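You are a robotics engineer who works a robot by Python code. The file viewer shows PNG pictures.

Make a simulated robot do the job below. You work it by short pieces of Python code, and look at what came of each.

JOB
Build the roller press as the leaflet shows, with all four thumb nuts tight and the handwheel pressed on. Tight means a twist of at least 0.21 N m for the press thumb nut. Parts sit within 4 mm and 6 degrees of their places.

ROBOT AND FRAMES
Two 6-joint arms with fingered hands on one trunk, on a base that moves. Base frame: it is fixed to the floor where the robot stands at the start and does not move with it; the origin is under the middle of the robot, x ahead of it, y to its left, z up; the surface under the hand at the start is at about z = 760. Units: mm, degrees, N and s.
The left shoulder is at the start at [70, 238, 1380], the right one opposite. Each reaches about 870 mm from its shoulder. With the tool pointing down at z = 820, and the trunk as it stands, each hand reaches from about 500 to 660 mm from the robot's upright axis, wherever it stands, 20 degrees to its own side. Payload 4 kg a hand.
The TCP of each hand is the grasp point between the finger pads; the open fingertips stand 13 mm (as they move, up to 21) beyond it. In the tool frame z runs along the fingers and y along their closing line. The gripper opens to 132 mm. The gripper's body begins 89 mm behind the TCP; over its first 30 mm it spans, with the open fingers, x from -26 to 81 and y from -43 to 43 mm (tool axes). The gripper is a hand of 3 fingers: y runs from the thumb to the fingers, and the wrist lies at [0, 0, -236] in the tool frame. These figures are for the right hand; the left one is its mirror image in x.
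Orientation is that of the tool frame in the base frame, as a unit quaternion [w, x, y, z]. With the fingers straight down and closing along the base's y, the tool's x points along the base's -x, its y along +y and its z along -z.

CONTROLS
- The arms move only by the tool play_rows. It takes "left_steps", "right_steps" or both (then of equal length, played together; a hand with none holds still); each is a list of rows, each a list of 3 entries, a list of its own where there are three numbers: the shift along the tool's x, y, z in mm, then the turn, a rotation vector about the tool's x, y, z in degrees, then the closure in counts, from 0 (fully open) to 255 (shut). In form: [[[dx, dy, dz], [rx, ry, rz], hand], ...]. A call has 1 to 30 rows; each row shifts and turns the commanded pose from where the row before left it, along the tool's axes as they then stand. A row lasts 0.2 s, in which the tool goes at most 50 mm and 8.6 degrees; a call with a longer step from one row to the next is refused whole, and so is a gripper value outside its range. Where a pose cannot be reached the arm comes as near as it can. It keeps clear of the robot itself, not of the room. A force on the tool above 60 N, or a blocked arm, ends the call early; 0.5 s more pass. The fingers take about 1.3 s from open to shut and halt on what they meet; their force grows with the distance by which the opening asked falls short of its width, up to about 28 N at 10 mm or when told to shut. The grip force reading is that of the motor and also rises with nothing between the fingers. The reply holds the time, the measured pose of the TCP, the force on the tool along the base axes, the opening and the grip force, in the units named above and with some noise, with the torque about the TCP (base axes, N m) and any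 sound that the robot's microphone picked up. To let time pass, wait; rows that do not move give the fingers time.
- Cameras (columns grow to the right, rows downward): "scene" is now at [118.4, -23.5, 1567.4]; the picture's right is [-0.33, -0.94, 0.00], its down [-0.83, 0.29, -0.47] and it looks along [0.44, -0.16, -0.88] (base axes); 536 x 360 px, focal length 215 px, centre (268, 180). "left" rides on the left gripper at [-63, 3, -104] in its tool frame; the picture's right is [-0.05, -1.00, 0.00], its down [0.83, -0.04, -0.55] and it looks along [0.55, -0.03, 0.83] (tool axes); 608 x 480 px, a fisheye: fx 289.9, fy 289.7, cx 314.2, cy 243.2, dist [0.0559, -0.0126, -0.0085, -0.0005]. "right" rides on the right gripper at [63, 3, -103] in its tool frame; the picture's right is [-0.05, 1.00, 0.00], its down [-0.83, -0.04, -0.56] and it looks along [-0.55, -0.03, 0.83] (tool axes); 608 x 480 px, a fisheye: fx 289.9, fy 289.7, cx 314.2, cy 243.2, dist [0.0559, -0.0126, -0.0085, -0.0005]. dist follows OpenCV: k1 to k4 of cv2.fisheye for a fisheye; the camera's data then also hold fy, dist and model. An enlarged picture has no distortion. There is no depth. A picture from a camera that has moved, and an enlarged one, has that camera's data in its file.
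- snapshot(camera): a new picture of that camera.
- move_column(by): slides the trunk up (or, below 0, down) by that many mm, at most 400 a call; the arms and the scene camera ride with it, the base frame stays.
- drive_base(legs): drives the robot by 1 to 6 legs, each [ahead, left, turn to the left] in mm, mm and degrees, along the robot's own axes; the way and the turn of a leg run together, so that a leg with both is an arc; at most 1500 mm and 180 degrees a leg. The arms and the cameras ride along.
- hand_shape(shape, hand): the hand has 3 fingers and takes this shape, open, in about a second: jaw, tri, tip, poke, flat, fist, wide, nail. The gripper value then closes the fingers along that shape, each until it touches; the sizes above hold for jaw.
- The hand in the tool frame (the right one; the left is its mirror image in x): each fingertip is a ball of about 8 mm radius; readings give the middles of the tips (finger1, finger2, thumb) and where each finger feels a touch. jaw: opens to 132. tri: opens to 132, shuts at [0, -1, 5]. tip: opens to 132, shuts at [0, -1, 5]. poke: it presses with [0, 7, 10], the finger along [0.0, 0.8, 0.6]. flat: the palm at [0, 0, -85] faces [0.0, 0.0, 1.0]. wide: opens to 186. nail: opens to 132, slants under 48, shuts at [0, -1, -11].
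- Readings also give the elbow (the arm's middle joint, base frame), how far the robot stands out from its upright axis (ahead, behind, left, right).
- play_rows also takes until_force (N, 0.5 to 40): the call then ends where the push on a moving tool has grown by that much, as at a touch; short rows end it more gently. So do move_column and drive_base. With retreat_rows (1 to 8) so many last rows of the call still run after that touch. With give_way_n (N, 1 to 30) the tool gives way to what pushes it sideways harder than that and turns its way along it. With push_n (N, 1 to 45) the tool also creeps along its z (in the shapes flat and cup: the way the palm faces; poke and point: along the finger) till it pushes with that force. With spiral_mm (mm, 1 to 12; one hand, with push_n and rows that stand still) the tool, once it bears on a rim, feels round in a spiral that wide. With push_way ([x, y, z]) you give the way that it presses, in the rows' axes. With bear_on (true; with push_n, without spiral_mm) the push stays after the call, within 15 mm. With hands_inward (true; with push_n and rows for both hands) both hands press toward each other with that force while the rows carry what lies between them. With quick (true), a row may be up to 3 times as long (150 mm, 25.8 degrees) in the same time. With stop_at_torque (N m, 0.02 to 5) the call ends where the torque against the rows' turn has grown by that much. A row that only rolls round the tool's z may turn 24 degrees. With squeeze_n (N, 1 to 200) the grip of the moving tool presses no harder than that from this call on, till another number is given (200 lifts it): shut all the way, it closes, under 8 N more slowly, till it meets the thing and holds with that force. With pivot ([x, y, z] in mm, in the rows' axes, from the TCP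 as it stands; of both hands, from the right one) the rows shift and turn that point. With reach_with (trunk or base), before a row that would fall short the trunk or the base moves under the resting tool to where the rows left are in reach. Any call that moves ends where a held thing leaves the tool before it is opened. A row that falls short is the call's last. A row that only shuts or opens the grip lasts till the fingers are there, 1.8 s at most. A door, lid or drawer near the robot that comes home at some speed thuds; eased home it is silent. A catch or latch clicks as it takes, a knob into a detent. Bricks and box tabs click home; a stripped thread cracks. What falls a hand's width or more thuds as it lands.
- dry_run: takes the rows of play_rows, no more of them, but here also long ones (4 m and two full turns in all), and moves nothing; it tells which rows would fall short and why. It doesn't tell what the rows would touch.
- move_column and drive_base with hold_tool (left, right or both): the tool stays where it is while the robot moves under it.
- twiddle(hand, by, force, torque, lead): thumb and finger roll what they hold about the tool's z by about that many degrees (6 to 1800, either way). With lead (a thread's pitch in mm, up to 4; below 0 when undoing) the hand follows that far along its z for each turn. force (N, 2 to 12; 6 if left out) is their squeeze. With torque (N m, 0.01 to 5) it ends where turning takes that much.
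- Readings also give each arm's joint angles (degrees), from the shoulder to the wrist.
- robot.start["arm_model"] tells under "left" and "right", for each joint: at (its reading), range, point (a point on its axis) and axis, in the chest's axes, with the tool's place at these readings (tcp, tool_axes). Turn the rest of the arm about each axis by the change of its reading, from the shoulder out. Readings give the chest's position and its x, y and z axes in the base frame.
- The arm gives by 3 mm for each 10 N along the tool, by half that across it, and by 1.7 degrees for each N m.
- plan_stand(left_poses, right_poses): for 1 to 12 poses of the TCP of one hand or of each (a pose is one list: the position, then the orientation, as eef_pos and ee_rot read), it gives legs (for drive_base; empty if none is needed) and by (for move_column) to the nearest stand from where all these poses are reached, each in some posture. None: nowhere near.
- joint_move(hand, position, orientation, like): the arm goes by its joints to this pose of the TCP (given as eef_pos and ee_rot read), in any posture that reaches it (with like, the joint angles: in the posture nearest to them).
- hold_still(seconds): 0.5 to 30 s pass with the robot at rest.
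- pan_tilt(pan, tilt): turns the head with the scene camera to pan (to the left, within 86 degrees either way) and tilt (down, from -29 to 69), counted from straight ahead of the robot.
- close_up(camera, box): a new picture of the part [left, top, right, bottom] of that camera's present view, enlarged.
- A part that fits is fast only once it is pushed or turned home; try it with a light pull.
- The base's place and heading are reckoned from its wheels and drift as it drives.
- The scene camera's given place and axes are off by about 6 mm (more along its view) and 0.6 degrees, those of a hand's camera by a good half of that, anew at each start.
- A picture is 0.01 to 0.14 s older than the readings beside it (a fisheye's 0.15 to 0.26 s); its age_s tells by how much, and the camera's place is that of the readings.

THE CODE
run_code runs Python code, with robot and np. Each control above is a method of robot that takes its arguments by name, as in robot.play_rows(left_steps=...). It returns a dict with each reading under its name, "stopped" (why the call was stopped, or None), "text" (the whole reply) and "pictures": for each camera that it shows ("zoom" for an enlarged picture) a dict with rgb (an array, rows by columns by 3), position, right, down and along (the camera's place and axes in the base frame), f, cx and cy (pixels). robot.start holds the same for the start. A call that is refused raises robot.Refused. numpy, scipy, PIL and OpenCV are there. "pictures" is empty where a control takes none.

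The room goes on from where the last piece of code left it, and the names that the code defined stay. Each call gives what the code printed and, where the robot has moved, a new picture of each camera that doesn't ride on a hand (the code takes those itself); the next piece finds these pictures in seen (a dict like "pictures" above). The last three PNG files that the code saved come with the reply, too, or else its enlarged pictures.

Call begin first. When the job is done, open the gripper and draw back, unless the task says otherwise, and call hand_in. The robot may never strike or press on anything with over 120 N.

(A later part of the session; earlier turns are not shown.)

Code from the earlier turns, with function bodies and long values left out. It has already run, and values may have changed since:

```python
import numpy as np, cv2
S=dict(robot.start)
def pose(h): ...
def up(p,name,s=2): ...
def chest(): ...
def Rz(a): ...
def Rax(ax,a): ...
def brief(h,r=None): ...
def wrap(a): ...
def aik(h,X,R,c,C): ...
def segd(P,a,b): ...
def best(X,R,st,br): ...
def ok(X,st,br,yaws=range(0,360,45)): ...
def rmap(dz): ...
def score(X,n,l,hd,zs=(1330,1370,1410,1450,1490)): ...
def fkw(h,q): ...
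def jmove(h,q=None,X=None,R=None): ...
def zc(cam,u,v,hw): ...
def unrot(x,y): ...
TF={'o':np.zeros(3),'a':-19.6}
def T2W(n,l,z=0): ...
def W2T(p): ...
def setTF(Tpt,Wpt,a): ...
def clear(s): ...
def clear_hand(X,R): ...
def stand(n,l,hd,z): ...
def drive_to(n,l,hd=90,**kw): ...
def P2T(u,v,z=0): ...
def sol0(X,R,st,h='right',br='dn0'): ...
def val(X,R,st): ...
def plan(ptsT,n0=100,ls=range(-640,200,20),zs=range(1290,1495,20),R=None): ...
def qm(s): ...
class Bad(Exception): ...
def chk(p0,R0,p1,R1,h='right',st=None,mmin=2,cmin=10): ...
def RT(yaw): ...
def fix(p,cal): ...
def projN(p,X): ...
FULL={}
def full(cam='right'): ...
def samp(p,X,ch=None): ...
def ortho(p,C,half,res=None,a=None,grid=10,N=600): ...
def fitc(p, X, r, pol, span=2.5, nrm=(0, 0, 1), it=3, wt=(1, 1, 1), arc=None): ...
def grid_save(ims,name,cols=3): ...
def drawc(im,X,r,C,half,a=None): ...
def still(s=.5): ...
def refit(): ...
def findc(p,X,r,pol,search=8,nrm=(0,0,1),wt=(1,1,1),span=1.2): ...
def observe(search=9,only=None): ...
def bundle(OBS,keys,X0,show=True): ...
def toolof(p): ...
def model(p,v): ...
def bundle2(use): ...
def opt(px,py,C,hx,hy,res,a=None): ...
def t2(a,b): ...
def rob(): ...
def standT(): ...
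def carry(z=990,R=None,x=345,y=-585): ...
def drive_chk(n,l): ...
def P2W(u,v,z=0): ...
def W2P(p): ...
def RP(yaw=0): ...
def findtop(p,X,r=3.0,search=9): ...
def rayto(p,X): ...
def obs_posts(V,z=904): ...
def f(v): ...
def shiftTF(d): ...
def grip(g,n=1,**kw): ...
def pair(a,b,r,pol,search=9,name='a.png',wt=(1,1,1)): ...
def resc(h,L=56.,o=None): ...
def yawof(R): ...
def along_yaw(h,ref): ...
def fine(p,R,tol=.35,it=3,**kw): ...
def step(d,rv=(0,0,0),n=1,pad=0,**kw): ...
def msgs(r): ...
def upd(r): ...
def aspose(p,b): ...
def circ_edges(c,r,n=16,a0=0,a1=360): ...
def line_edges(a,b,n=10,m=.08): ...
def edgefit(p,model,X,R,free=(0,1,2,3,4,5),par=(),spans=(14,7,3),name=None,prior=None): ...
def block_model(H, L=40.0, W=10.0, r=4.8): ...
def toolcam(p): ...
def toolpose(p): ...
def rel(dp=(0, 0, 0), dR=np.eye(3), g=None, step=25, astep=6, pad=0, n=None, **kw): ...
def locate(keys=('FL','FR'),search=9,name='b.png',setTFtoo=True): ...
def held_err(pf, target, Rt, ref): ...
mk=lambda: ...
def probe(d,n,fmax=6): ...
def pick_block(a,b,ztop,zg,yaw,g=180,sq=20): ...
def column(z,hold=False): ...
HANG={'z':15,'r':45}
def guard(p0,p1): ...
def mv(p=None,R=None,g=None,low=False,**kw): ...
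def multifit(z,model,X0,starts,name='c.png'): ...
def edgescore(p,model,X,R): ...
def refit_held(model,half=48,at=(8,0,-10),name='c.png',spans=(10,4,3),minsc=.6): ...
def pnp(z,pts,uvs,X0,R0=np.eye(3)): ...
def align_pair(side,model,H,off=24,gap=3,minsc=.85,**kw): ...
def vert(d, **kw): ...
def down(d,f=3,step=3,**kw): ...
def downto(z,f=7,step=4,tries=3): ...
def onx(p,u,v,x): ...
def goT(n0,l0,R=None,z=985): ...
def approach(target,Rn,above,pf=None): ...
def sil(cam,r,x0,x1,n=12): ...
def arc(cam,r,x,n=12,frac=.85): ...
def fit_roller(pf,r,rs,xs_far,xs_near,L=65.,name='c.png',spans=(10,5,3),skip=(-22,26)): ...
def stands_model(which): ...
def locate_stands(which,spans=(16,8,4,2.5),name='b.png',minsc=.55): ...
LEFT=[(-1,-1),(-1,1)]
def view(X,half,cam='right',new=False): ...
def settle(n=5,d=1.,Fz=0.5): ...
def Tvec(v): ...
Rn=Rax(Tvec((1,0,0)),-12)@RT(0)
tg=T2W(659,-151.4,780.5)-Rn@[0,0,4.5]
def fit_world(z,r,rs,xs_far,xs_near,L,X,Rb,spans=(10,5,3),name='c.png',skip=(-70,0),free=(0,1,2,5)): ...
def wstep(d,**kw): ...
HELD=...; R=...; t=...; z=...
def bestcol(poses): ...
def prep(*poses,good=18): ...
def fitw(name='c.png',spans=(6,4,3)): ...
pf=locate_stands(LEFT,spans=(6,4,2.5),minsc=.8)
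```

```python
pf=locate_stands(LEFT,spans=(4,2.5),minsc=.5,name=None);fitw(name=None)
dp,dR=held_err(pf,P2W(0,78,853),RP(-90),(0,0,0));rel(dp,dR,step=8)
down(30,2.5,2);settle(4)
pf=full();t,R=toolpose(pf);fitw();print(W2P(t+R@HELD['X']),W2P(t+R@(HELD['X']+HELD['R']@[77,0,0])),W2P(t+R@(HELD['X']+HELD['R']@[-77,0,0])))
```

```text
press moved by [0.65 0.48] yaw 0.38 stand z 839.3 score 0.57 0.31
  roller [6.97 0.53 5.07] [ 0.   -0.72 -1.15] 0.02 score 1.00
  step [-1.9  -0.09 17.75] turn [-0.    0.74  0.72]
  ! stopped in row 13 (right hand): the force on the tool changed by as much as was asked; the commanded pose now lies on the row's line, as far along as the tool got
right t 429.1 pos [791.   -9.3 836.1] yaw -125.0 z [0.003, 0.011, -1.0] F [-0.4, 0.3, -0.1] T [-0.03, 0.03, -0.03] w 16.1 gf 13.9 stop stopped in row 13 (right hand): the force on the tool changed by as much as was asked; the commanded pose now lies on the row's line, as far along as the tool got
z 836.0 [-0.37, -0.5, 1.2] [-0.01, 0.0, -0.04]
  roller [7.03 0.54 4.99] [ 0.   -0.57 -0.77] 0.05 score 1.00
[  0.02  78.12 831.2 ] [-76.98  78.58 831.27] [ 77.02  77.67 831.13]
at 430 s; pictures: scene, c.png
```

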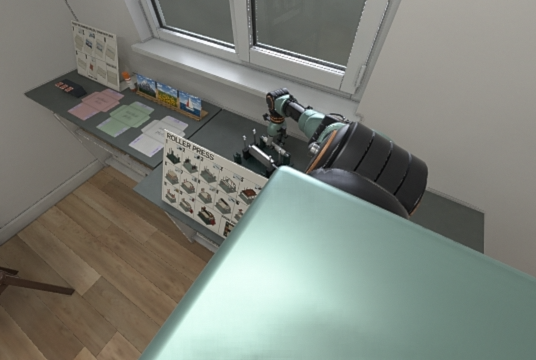

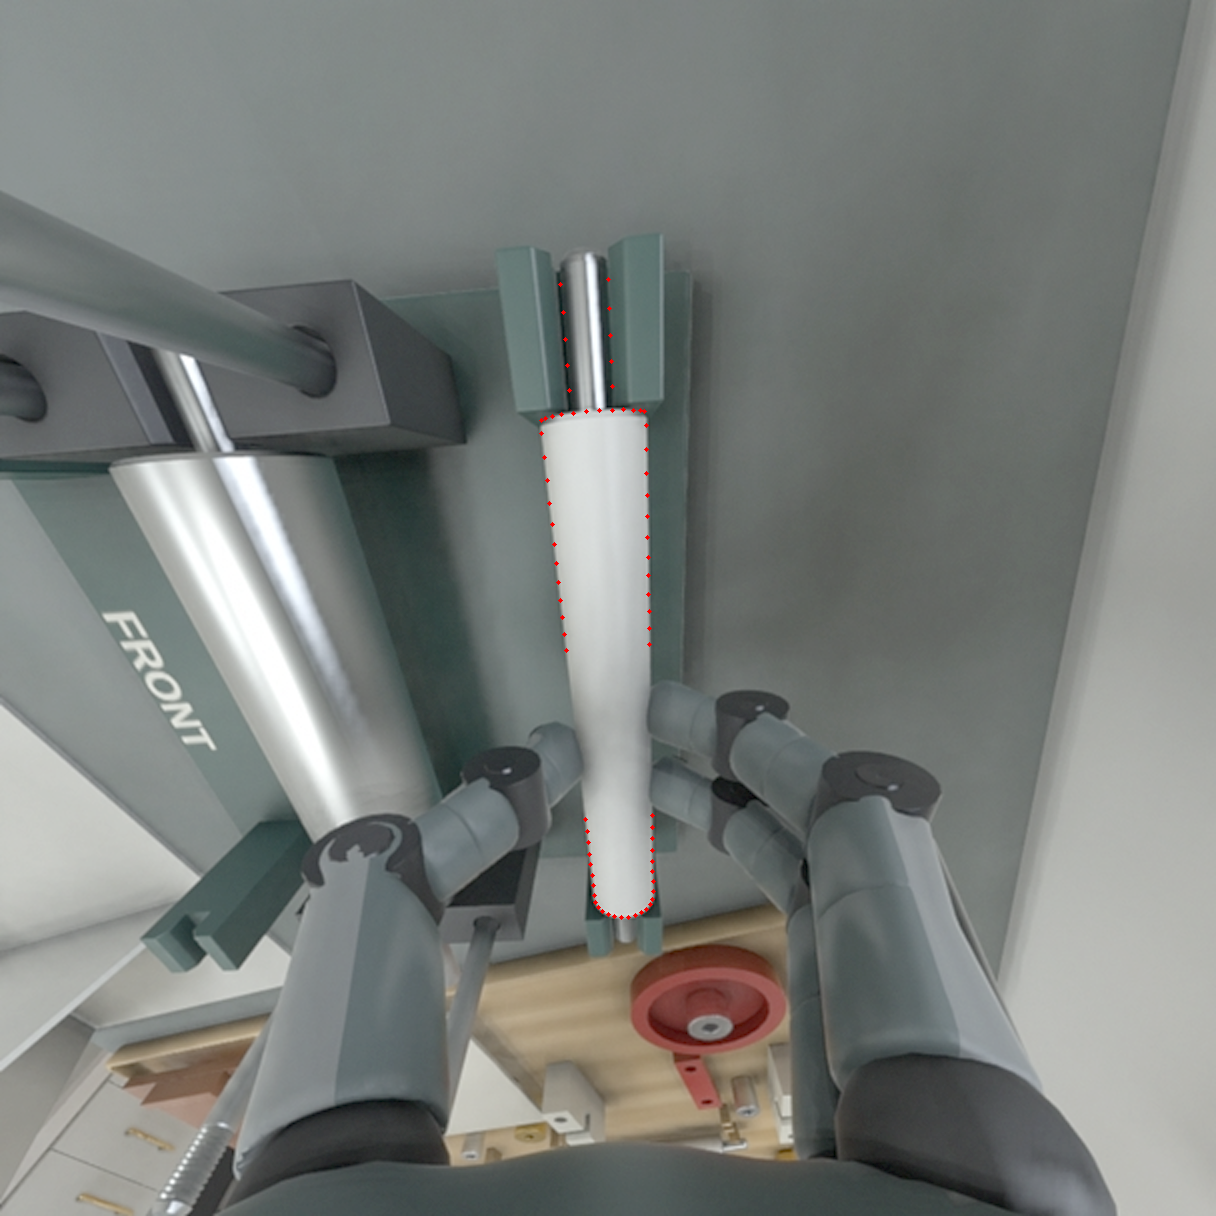

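```python
grip(200,n=2);vert(-20,step=7);vert(-85);HANG.update(z=15,r=45)
goT(80,-520,RT(0))
tg=T2W(654,-189,785)
prep((tg+[0,0,110],RT(0)),(tg,RT(0)));mv(tg+[0,0,110],RT(0));prep((tg,RT(0)));still();pf=full()
z=view(T2W(653,-189,780),100)
X,Rb=fit_world(z,10,4,None,(68,83),64.3,T2W(653.1,-189.3,780.5),RT(0),skip=(-64,-30),spans=(24,12,6,3),free=(0,1,5))
```

```text
grip 200 w 27.8 gf 0.1 tips [[12.3, 22.2, 5.2], [-11.8, 21.1, 5.5], [-0.8, -23.8, 3.7]]
right t 439.7 pos [ 695.4  -32.6 1001.6] yaw -19.1 z [0.01, -0.004, -1.0] F [-0.1, 0.0, -0.5] T [0.0, 0.02, 0.0] w 28.0 gf 0.0 stop None
stand [  81.08 -521.2 ] 89.6 t 442.2 None
  trunk (np.float64(17.036358208517488), 1470) now 12
right t 444.1 pos [ 552.  -382.5  895.2] yaw -18.5 z [-0.001, -0.004, -1.0] F [0.9, 0.3, -0.5] T [0.01, -0.03, -0.01] w 28.0 gf 0.0 stop None
  trunk (np.float64(29.953279025909794), 1430) now 18
  roller at [ 651.86 -192.1   780.5 ] yaw -0.42 score 1.00
at 446 s; pictures: scene, c.png
```

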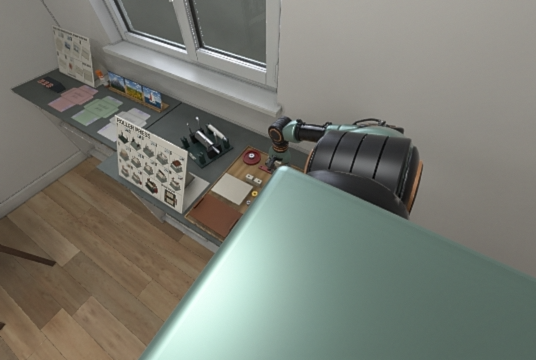

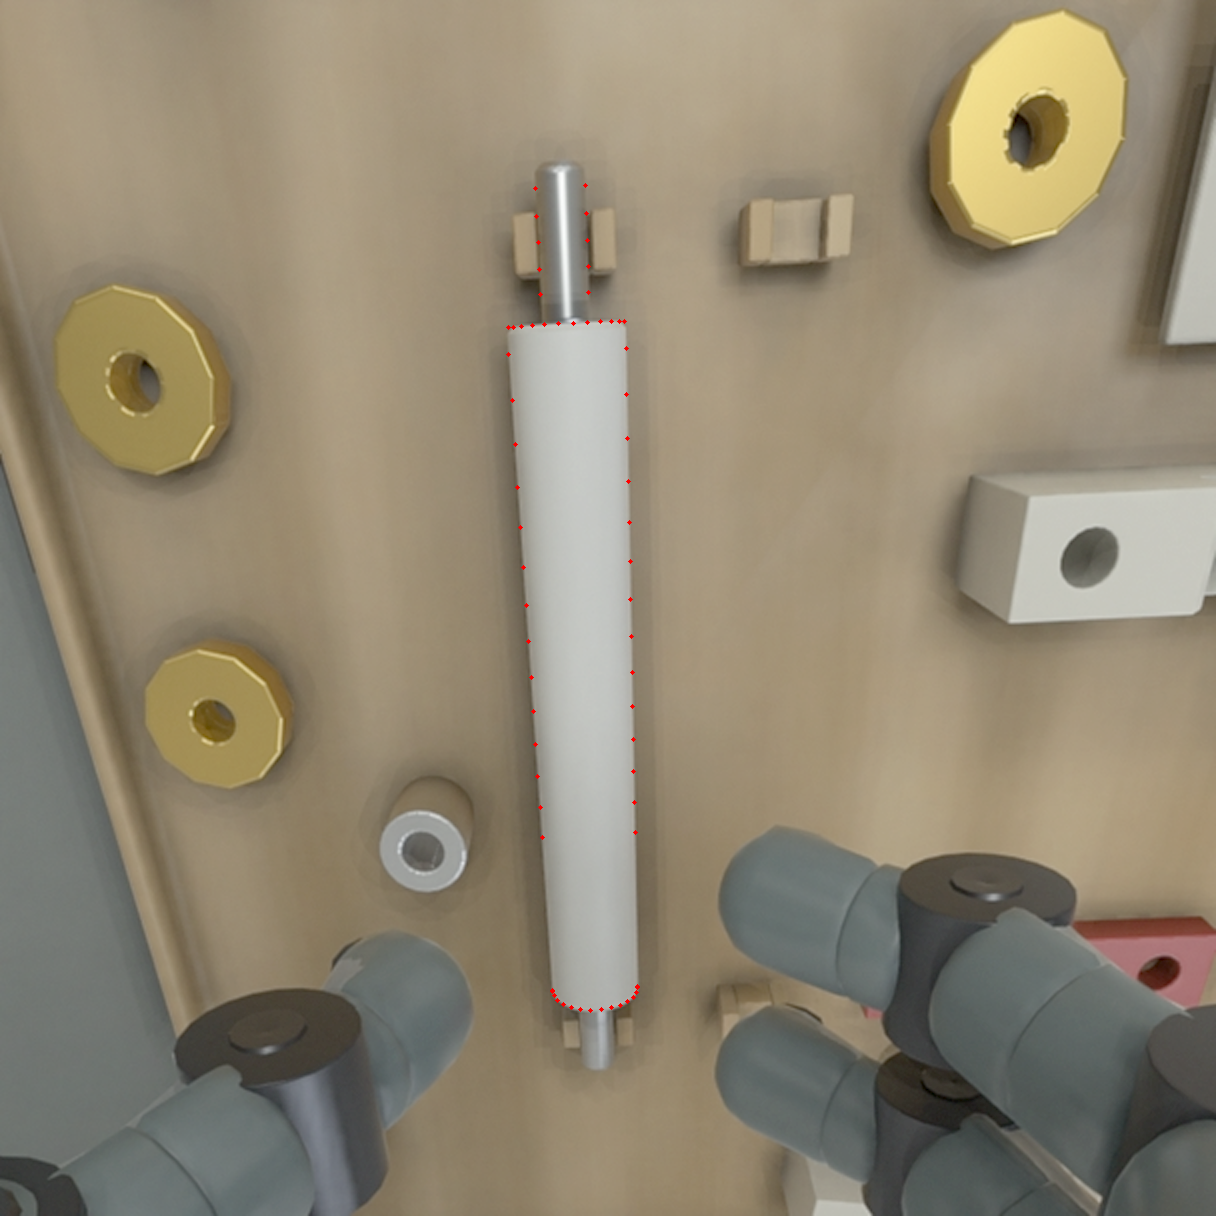

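```python
approach(X+[0,0,4],Rb,30);down(30,3,4)
if S['stopped']: raise Bad('touch')
grip(255,squeeze_n=14);still();print(S.get('right_touch'))
vert(-20,step=5);vert(-80);still();brief('right')
full();HELD=dict(X=np.array([0.5,0.5,4.5]),R=np.eye(3));fitw(spans=(14,8,4,3),name=None)
HANG.update(z=18,r=95)
print(plan([P2T(0,-78,z) for z in(835,945)],n0=92,ls=range(-140,60,20)))
goT(92,-40,RP(-90))
mv(P2W(0,0,960),RP(-90));still();pf=locate_stands(LEFT,spans=(12,6,3),minsc=.85)
prep((P2W(0,-78,945),RP(-90)),(P2W(0,-78,832),RP(-90)))
print([ (lambda s:(qm(s),clear(s)))(sol0(P2W(0,-78,z),RP(-90),chest())) for z in(945,832)])
mv(P2W(0,-78,940),RP(-90));still();up(full(),'a.png')
```

```text
right t 449.2 pos [ 550.9 -384.   783.6] yaw -18.8 z [-0.001, 0.004, -1.0] F [0.1, 0.0, -0.6] T [0.0, 0.02, 0.01] w 28.0 gf 0.0 stop None
grip 255 w 15.0 gf 13.7 tips [[12.5, 15.8, 4.7], [-12.3, 15.7, 4.4], [-0.3, -16.7, 4.2]]
[[11.7, 10.0, 5.5], [-11.4, 10.1, 4.7], [0.4, -10.7, 3.9]]
right t 454.0 pos [ 551.2 -382.8  884.8] yaw -18.6 z [-0.001, 0.004, -1.0] F [-0.2, -0.3, -1.0] T [0.0, 0.01, 0.0] w 15.1 gf 14.2 stop None
  roller [-1.54  0.87  4.38] [-0.   -0.19 -0.  ] 0.01 score 1.00
(np.float64(28.2), -20, 1490, 31, 85)
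right t 459.0 pos [ 568.2 -377.5  984.2] yaw -124.3 z [0.004, 0.0, -1.0] F [-0.3, 0.1, -0.7] T [0.02, 0.03, -0.02] w 15.5 gf 14.2 stop None
stand [ 95.02 -37.36] 89.7 t 462.4 None
right t 463.7 pos [730.7  37.4 961.5] yaw -124.2 z [0.001, -0.002, -1.0] F [0.3, -0.1, -1.1] T [-0.01, 0.01, -0.02] w 15.6 gf 13.8 stop None
  press moved by [0.23 3.12] yaw -0.51 stand z 838.1 score 1.00 0.27
[(np.float64(34.61622770437117), np.float64(148.28428194236562)), (np.float64(40.95635109517026), np.float64(81.26997511085105))]
right t 465.6 pos [668.8  80.8 938.6] yaw -124.0 z [-0.001, 0.006, -1.0] F [-0.2, 0.4, -1.1] T [0.0, 0.01, -0.01] w 15.6 gf 14.5 stop None
at 466 s; pictures: scene, b.png, a.png
```

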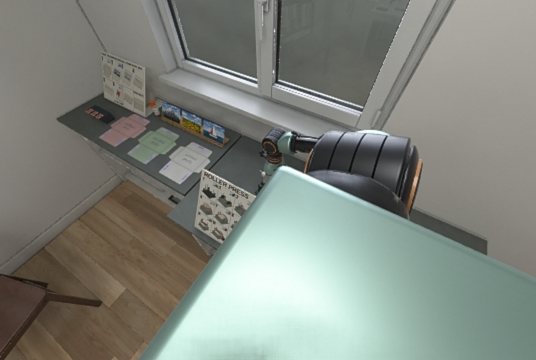

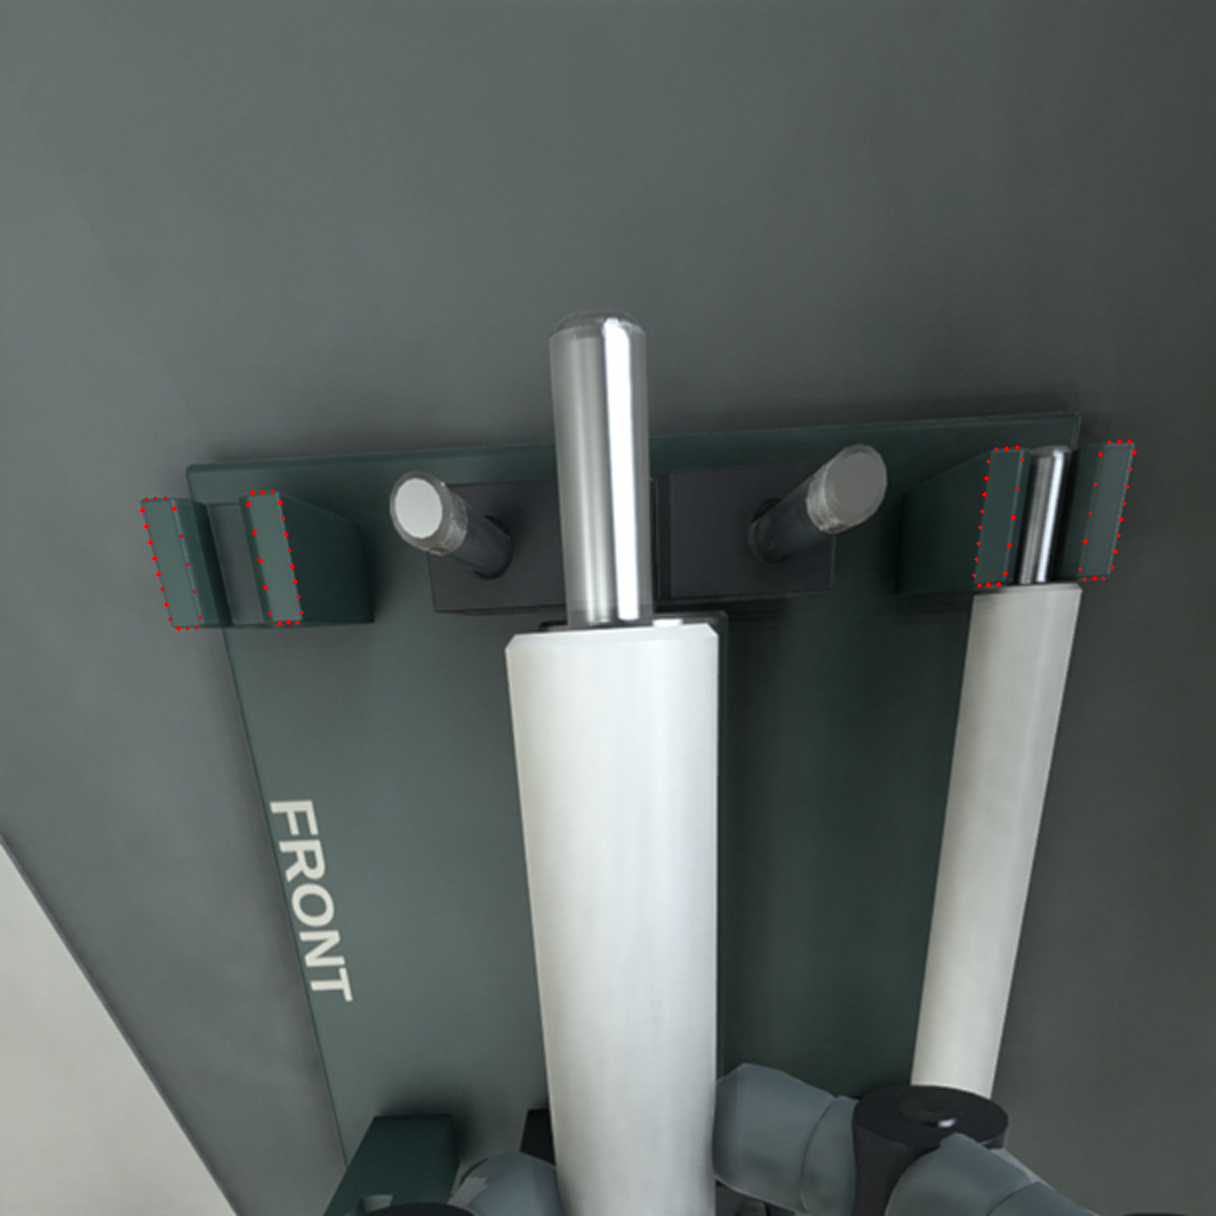

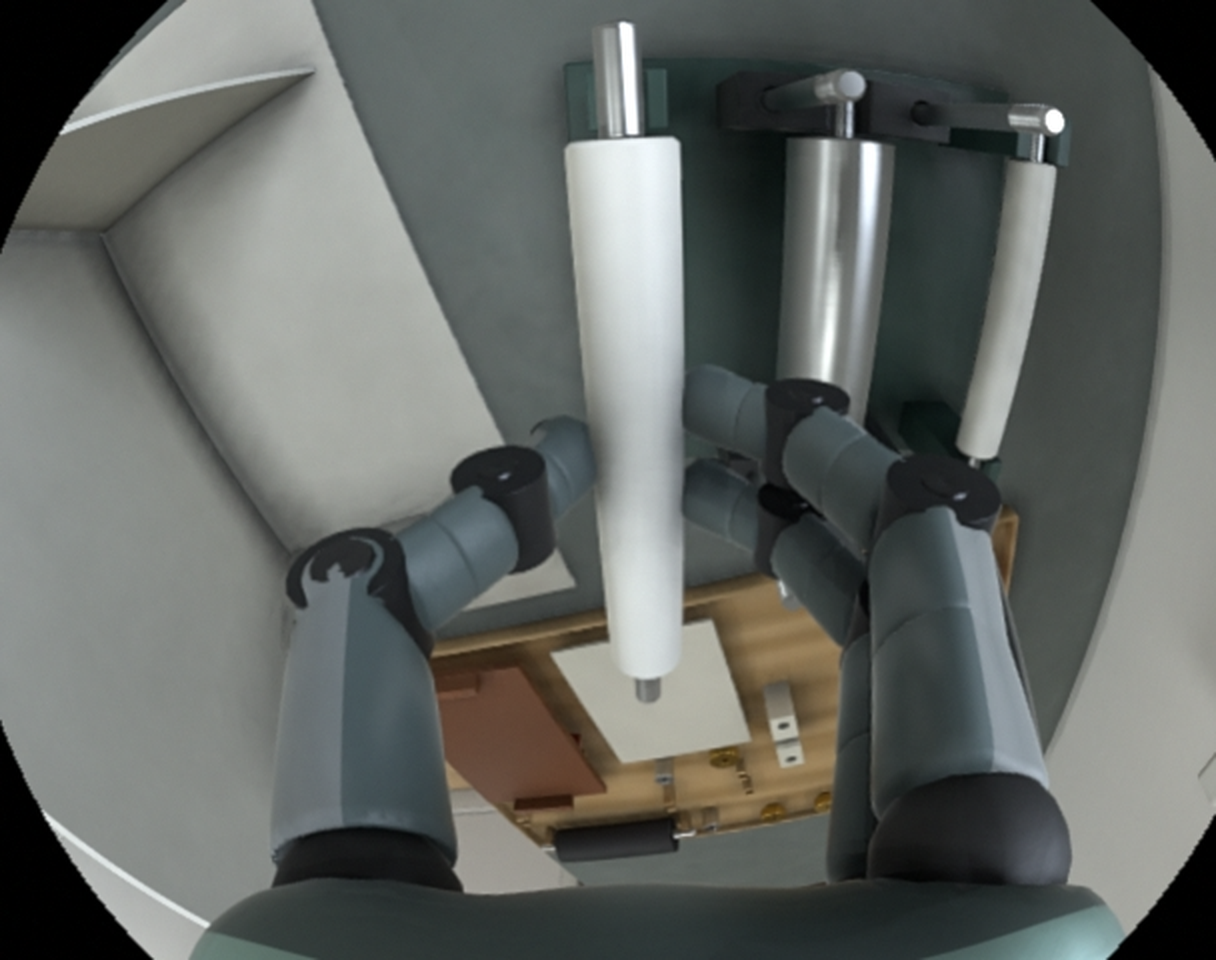

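```python
down(70,3,8);still()
pf=locate_stands(LEFT,spans=(6,4,2.5),minsc=.5);fitw(name=None)
dp,dR=held_err(pf,P2W(0,-78,853),RP(-90),(0,0,0))
if np.linalg.norm(dp[:2])>4: raise Bad('check')
rel(dp,dR,step=8)
down(30,2.5,2);settle(4)
pf=full();t,R=toolpose(pf);fitw();print(W2P(t+R@HELD['X']),W2P(t+R@(HELD['X']+HELD['R']@[77,0,0])),W2P(t+R@(HELD['X']+HELD['R']@[-77,0,0])))
```

```text
right t 469.9 pos [669.6  80.6 869.3] yaw -124.0 z [-0.001, 0.006, -1.0] F [0.0, -0.9, -2.2] T [-0.02, 0.01, 0.01] w 15.6 gf 14.1 stop None
  press moved by [-0.57  1.39] yaw -0.29 stand z 838.9 score 0.84 0.25
  roller [-1.53  0.65  3.64] [-0.    0.31  0.1 ] 0.07 score 1.00
  step [ 1.22 -0.56 12.94] turn [-0.25 -0.54  0.41]
  ! stopped in row 13 (right hand): the force on the tool changed by as much as was asked; the commanded pose now lies on the row's line, as far along as the tool got
right t 474.2 pos [670.8  83.2 834.5] yaw -124.6 z [-0.002, -0.005, -1.0] F [0.4, -1.2, 0.1] T [0.04, -0.01, -0.02] w 15.5 gf 14.0 stop stopped in row 13 (right hand): the force on the tool changed by as much as was asked; the commanded pose now lies on the row's line, as far along as the tool got
z 834.2 [1.77, -0.12, 0.78] [-0.01, 0.03, -0.01]
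  roller [-1.47  0.47  3.77] [-0.    0.32 -0.13] 0.02 score 0.99
[ -0.64 -79.31 832.09] [-77.64 -79.59 832.21] [ 76.36 -79.03 831.98]
at 475 s; pictures: scene, b.png, c.png
```

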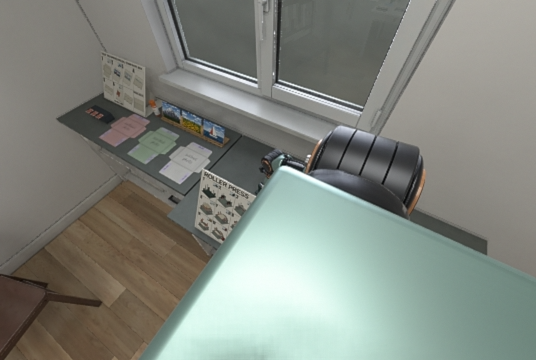

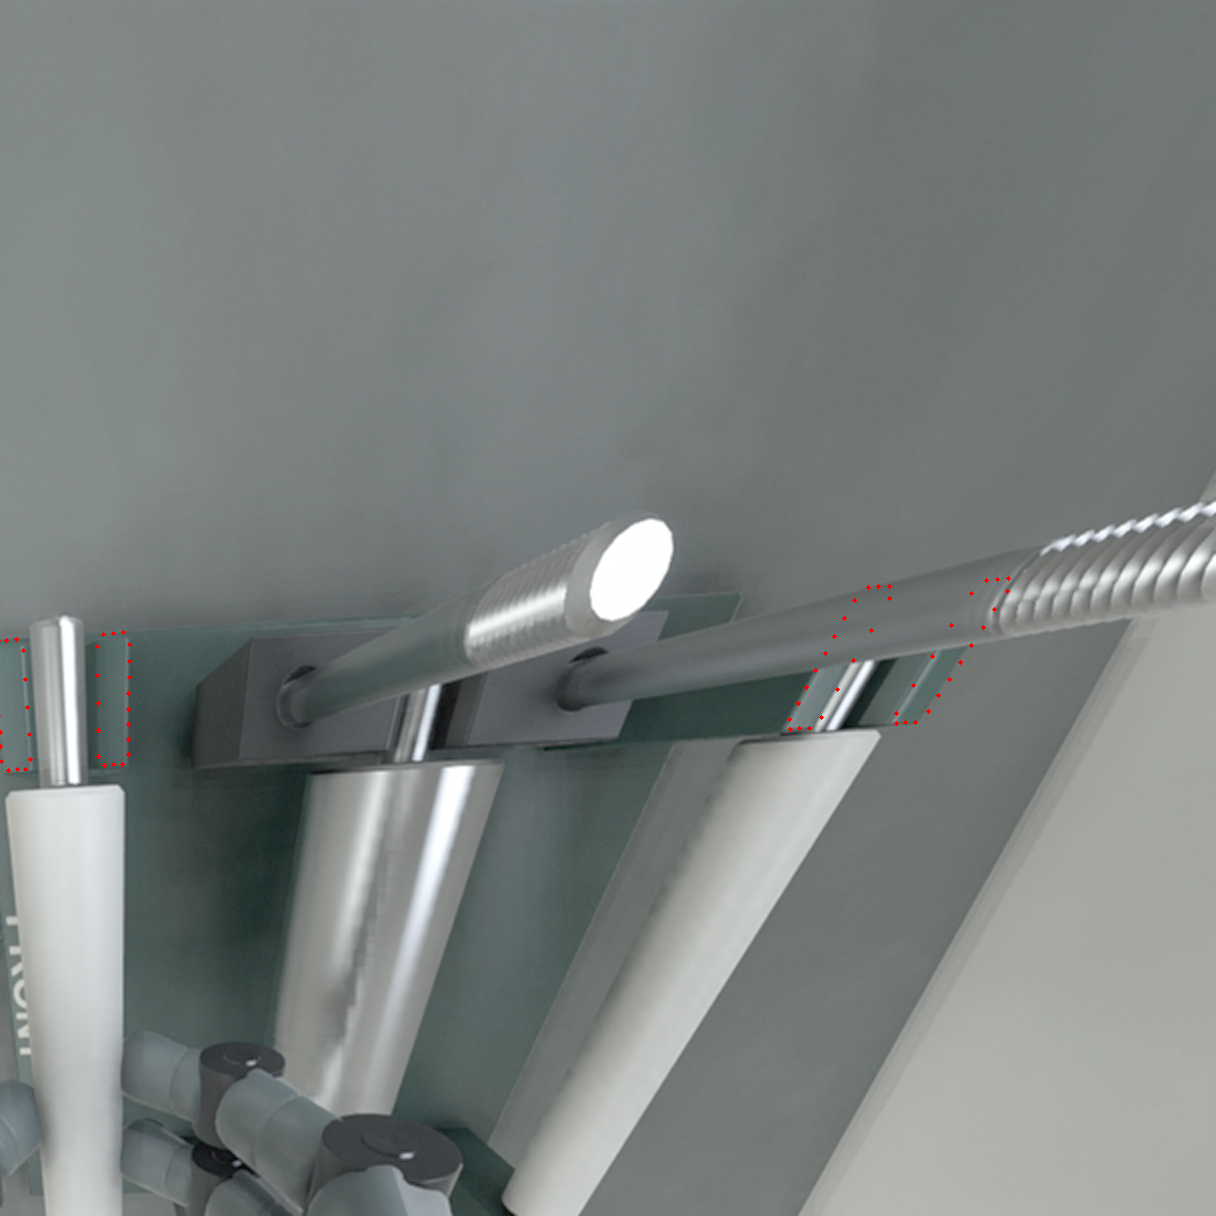

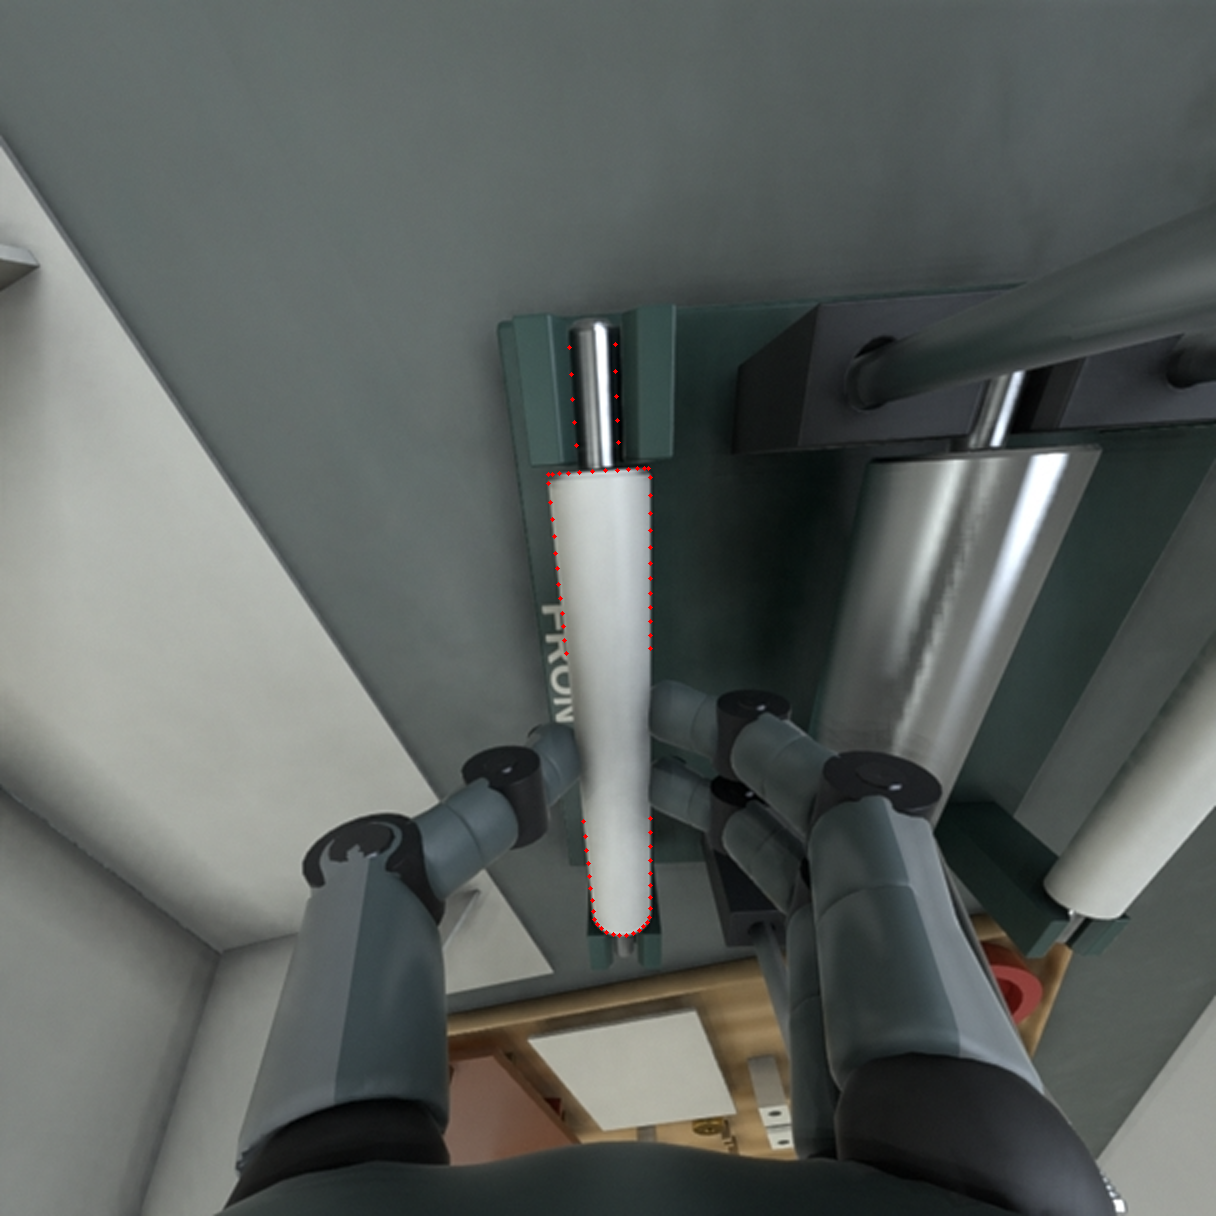

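```python
grip(200,n=2);vert(-20,step=7);vert(-90);HANG.update(z=15,r=45)
goT(40,-380,RT(-90))
mv(T2W(520,-60,960),RT(-90),g=0);column(1490)
mv(T2W(394,-70,940),RT(-90));still();pf=full();up(pf,'a.png')
zA=view(T2W(394,-30,786),130)
mv(T2W(470,-70,900),RT(-90));still();full();zB=view(T2W(394,-30,786),130)
C=T2W(394,-30,786)
grid_save([ortho(zA,C,(125,85),res=.25),ortho(zB,C,(125,85),res=.25)],'b.png',1)
print(W2T(zA['position']),W2T(zB['position']))
```

```text
grip 200 w 28.4 gf 0.0 tips [[12.3, 22.1, 4.7], [-12.0, 22.3, 4.2], [0.2, -22.3, 4.0]]
right t 479.5 pos [669.4  82.6 985.5] yaw -124.6 z [-0.001, -0.003, -1.0] F [0.7, -0.1, 0.2] T [-0.03, 0.02, -0.02] w 28.4 gf 0.0 stop None
right t 480.8 pos [735.3  76.6 985.6] yaw -109.4 z [-0.001, -0.006, -1.0] F [0.3, -0.3, -0.4] T [0.01, -0.06, 0.01] w 28.4 gf 0.0 stop None
stand [  29.66 -381.06] 90.6 t 483.2 None
right t 484.8 pos [ 466.  -215.9  960.4] yaw -109.5 z [-0.001, 0.002, -1.0] F [-0.2, 0.7, -0.1] T [0.02, -0.06, 0.04] w 130.8 gf 0.0 stop None
right t 486.8 pos [ 346.  -182.4  939.9] yaw -109.5 z [-0.001, 0.002, -1.0] F [-0.2, -0.4, 0.1] T [0.0, -0.02, 0.0] w 130.8 gf 0.0 stop None
right t 488.7 pos [ 417.6 -206.9  900.6] yaw -109.5 z [0.005, 0.003, -1.0] F [0.3, -0.6, -0.3] T [0.01, -0.01, 0.01] w 130.8 gf 0.1 stop None
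[ 397.49   -8.56 1046.57] [ 473.72   -7.24 1005.77]
at 489 s; pictures: scene, a.png, b.png
```

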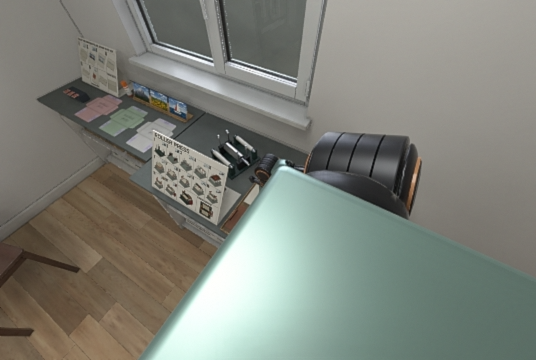

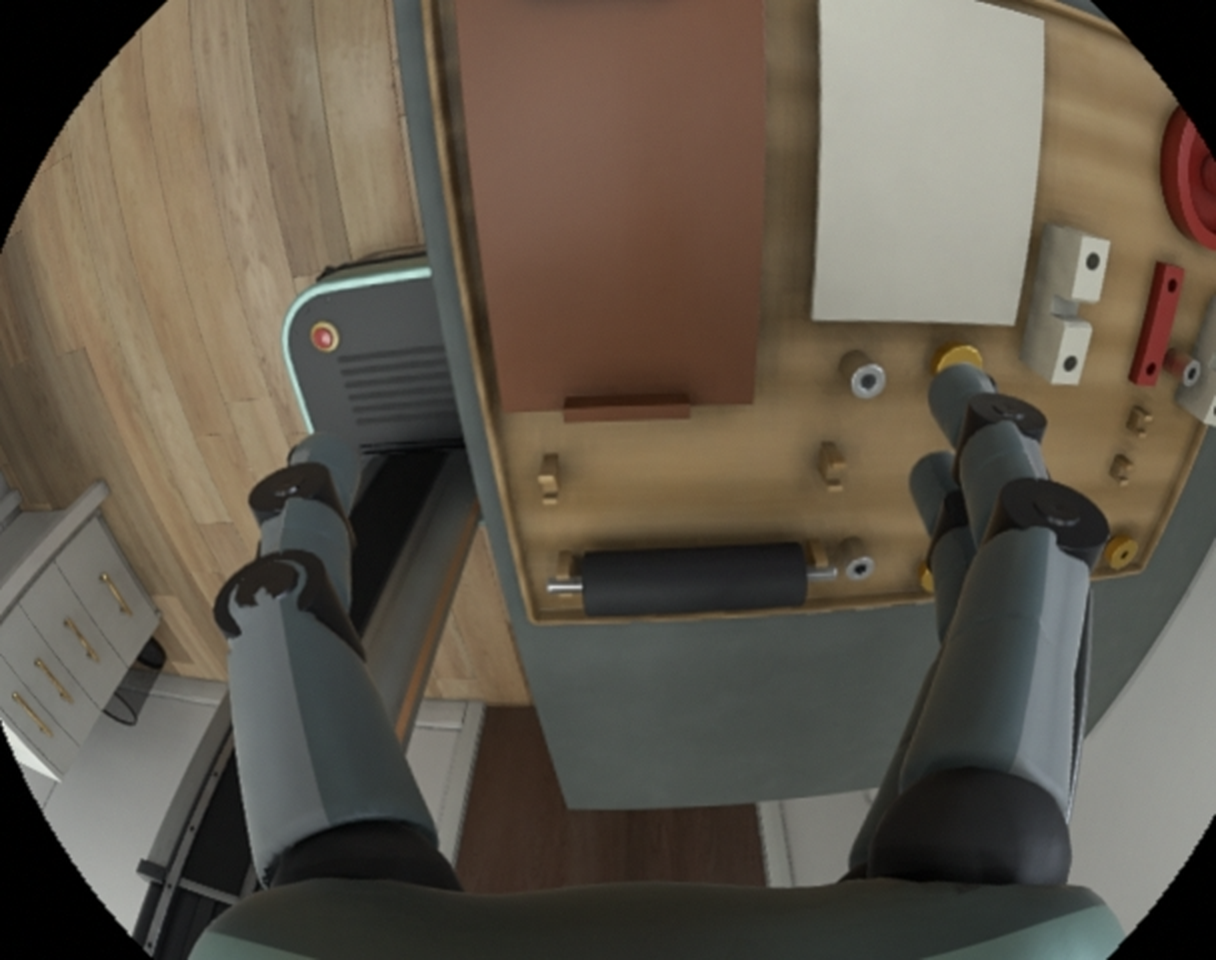

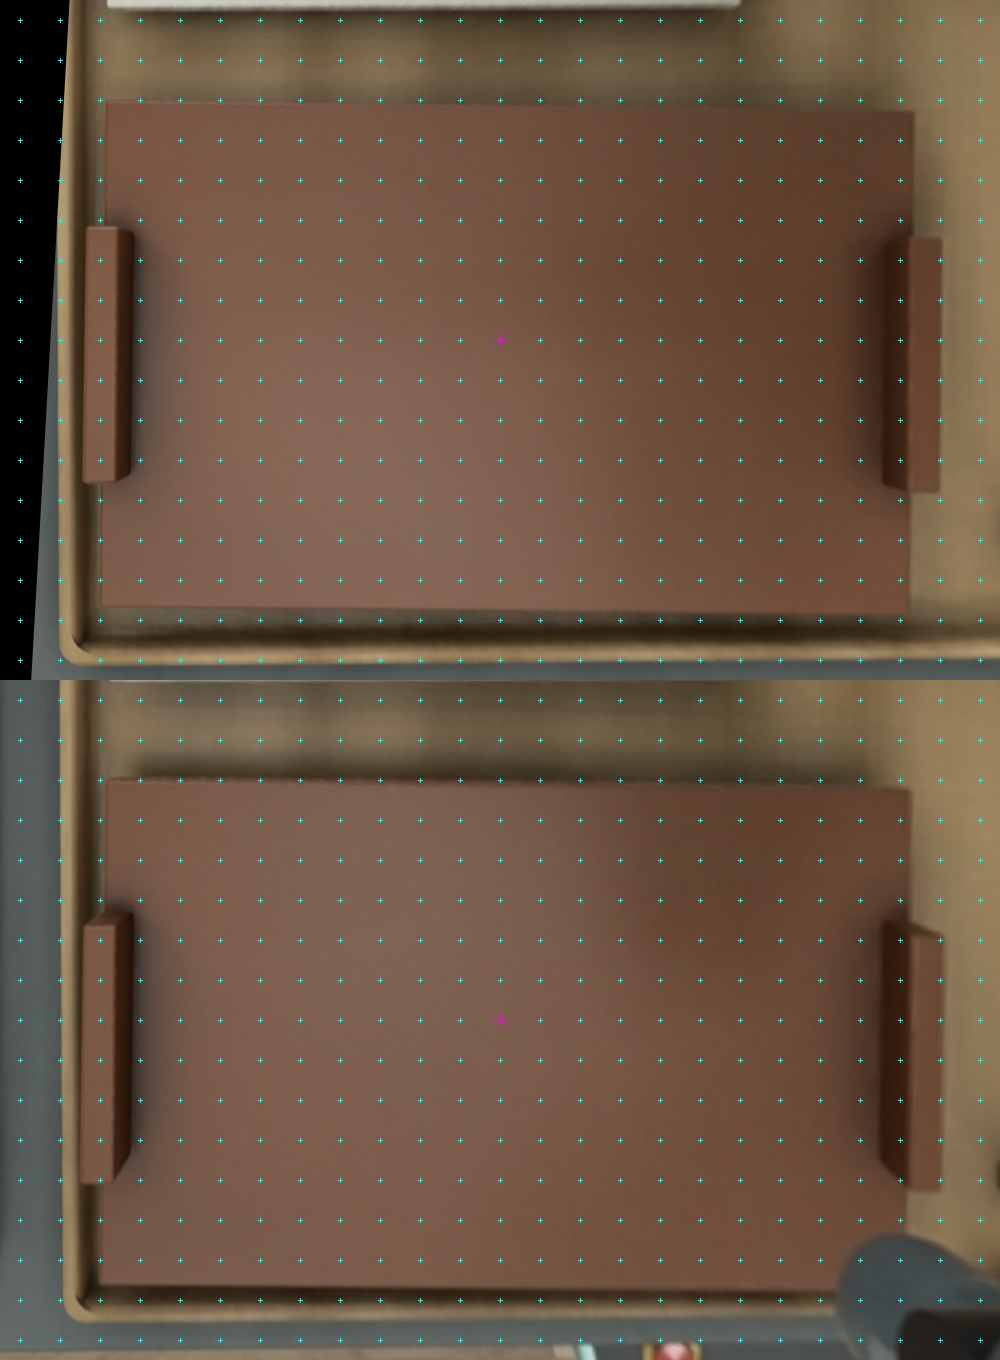

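```python
def bed_model(W=62.5,hl=13.,L=100.,gap=0):
    E=[]
    for s in(-1,1):
        if gap: E+=line_edges((gap,s*W,0),(L,s*W,0),12,.03)+line_edges((-L,s*W,0),(-gap-10,s*W,0),8,.03)
        else: E+=line_edges((-L,s*W,0),(L,s*W,0),20,.03)
        for t in(-1,1): E+=line_edges((s*L,t*34,0),(s*L,t*W,0),5)+line_edges((s*L,t*30,-hl),(s*(L-8),t*30,-hl),2,.25)
        E+=line_edges((s*L,-30,-hl),(s*L,30,-hl),8)+line_edges((s*(L-8),-30,-hl),(s*(L-8),30,-hl),8)
    return E
for z in(zA,zB):
    X,Rb,par,e=edgefit(z,bed_model,T2W(390.3,-31.5,788),RT(-90.6),free=(0,1,2,5),par=(62.5,13),spans=(8,4,3),name='c.png');print(W2T(X),yawof(Rb)-TF['a'],par,e)
```

```text
[389.64 -31.51 789.39] -90.75929803537841 [62.23 14.21] 0.22994665252399416
[391.36 -30.96 789.17] -90.36822270952696 [62.22 13.12] 0.2036014845141371
at 489 s; pictures: c.png
```

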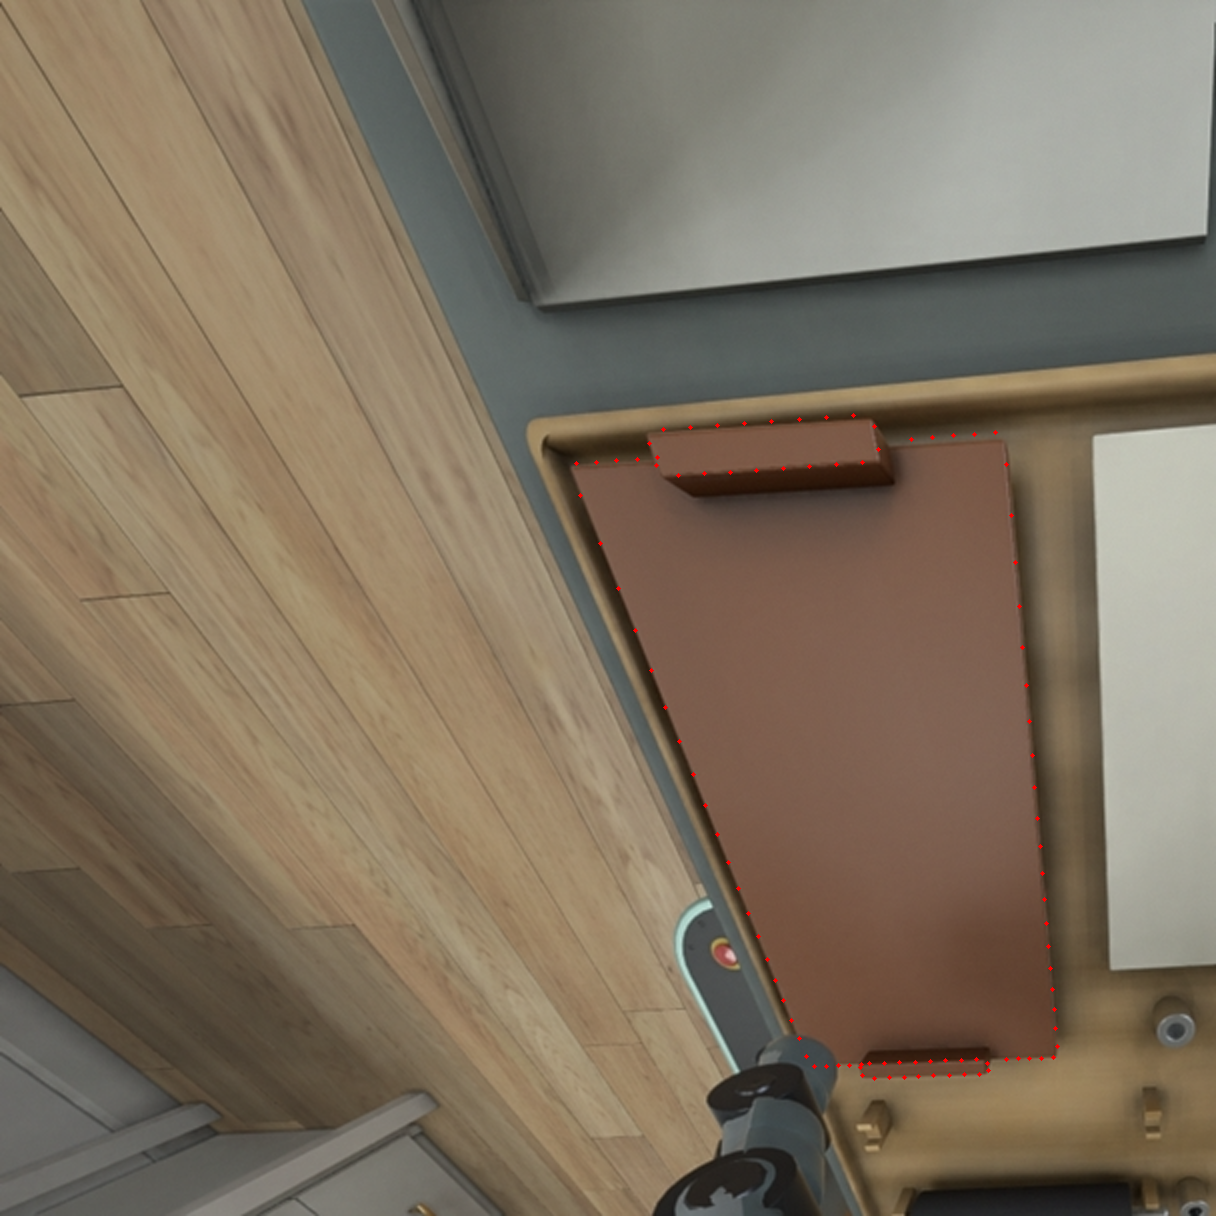

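```python
mb=lambda:bed_model(62.2,13.7)
approach(X,Rb,35);still();pf=full();t,R=toolpose(pf)
z=view(t+R@[20,0,35],130)
X,Rb,par,e=edgefit(z,mb,X,Rb,free=(0,1,2,5),spans=(8,4,3),name='c.png');print(W2T(X),yawof(Rb)-TF['a'],e,R.T@(X-t),S['right_fingertips'])
approach(X,Rb,20);down(20.3,3,3)
if S['stopped']: print(S.get('right_touch'));raise Bad('touch')
grip(255,squeeze_n=18);still();print(S.get('right_touch'));brief('right')
up(full(),'a.png')
```

```text
[389.78 -32.11 788.55] -90.97839066117777 0.23699823421255767 [-0.65 -1.09 35.72] [[11.7, 74.4, 4.6], [-12.0, 73.7, 5.1], [-0.2, -75.5, 3.8]]
right t 494.9 pos [ 352.6 -146.3  788.1] yaw -110.5 z [0.002, 0.001, -1.0] F [1.3, -0.3, 1.4] T [0.02, 0.13, -0.02] w 130.8 gf 0.1 stop None
grip 255 w 120.6 gf 18.1 tips [[11.9, 67.4, 6.2], [-11.9, 67.1, 5.9], [0.3, -69.5, 4.9]]
[[11.4, 61.3, 4.4], [-12.2, 60.4, 4.1], [0.0, -64.9, 2.6]]
right t 496.7 pos [ 352.9 -146.3  788.3] yaw -110.5 z [-0.003, 0.001, -1.0] F [-0.3, 0.3, 4.1] T [0.03, 0.16, -0.04] w 120.6 gf 18.6 stop None
at 497 s; pictures: scene, c.png, a.png
```

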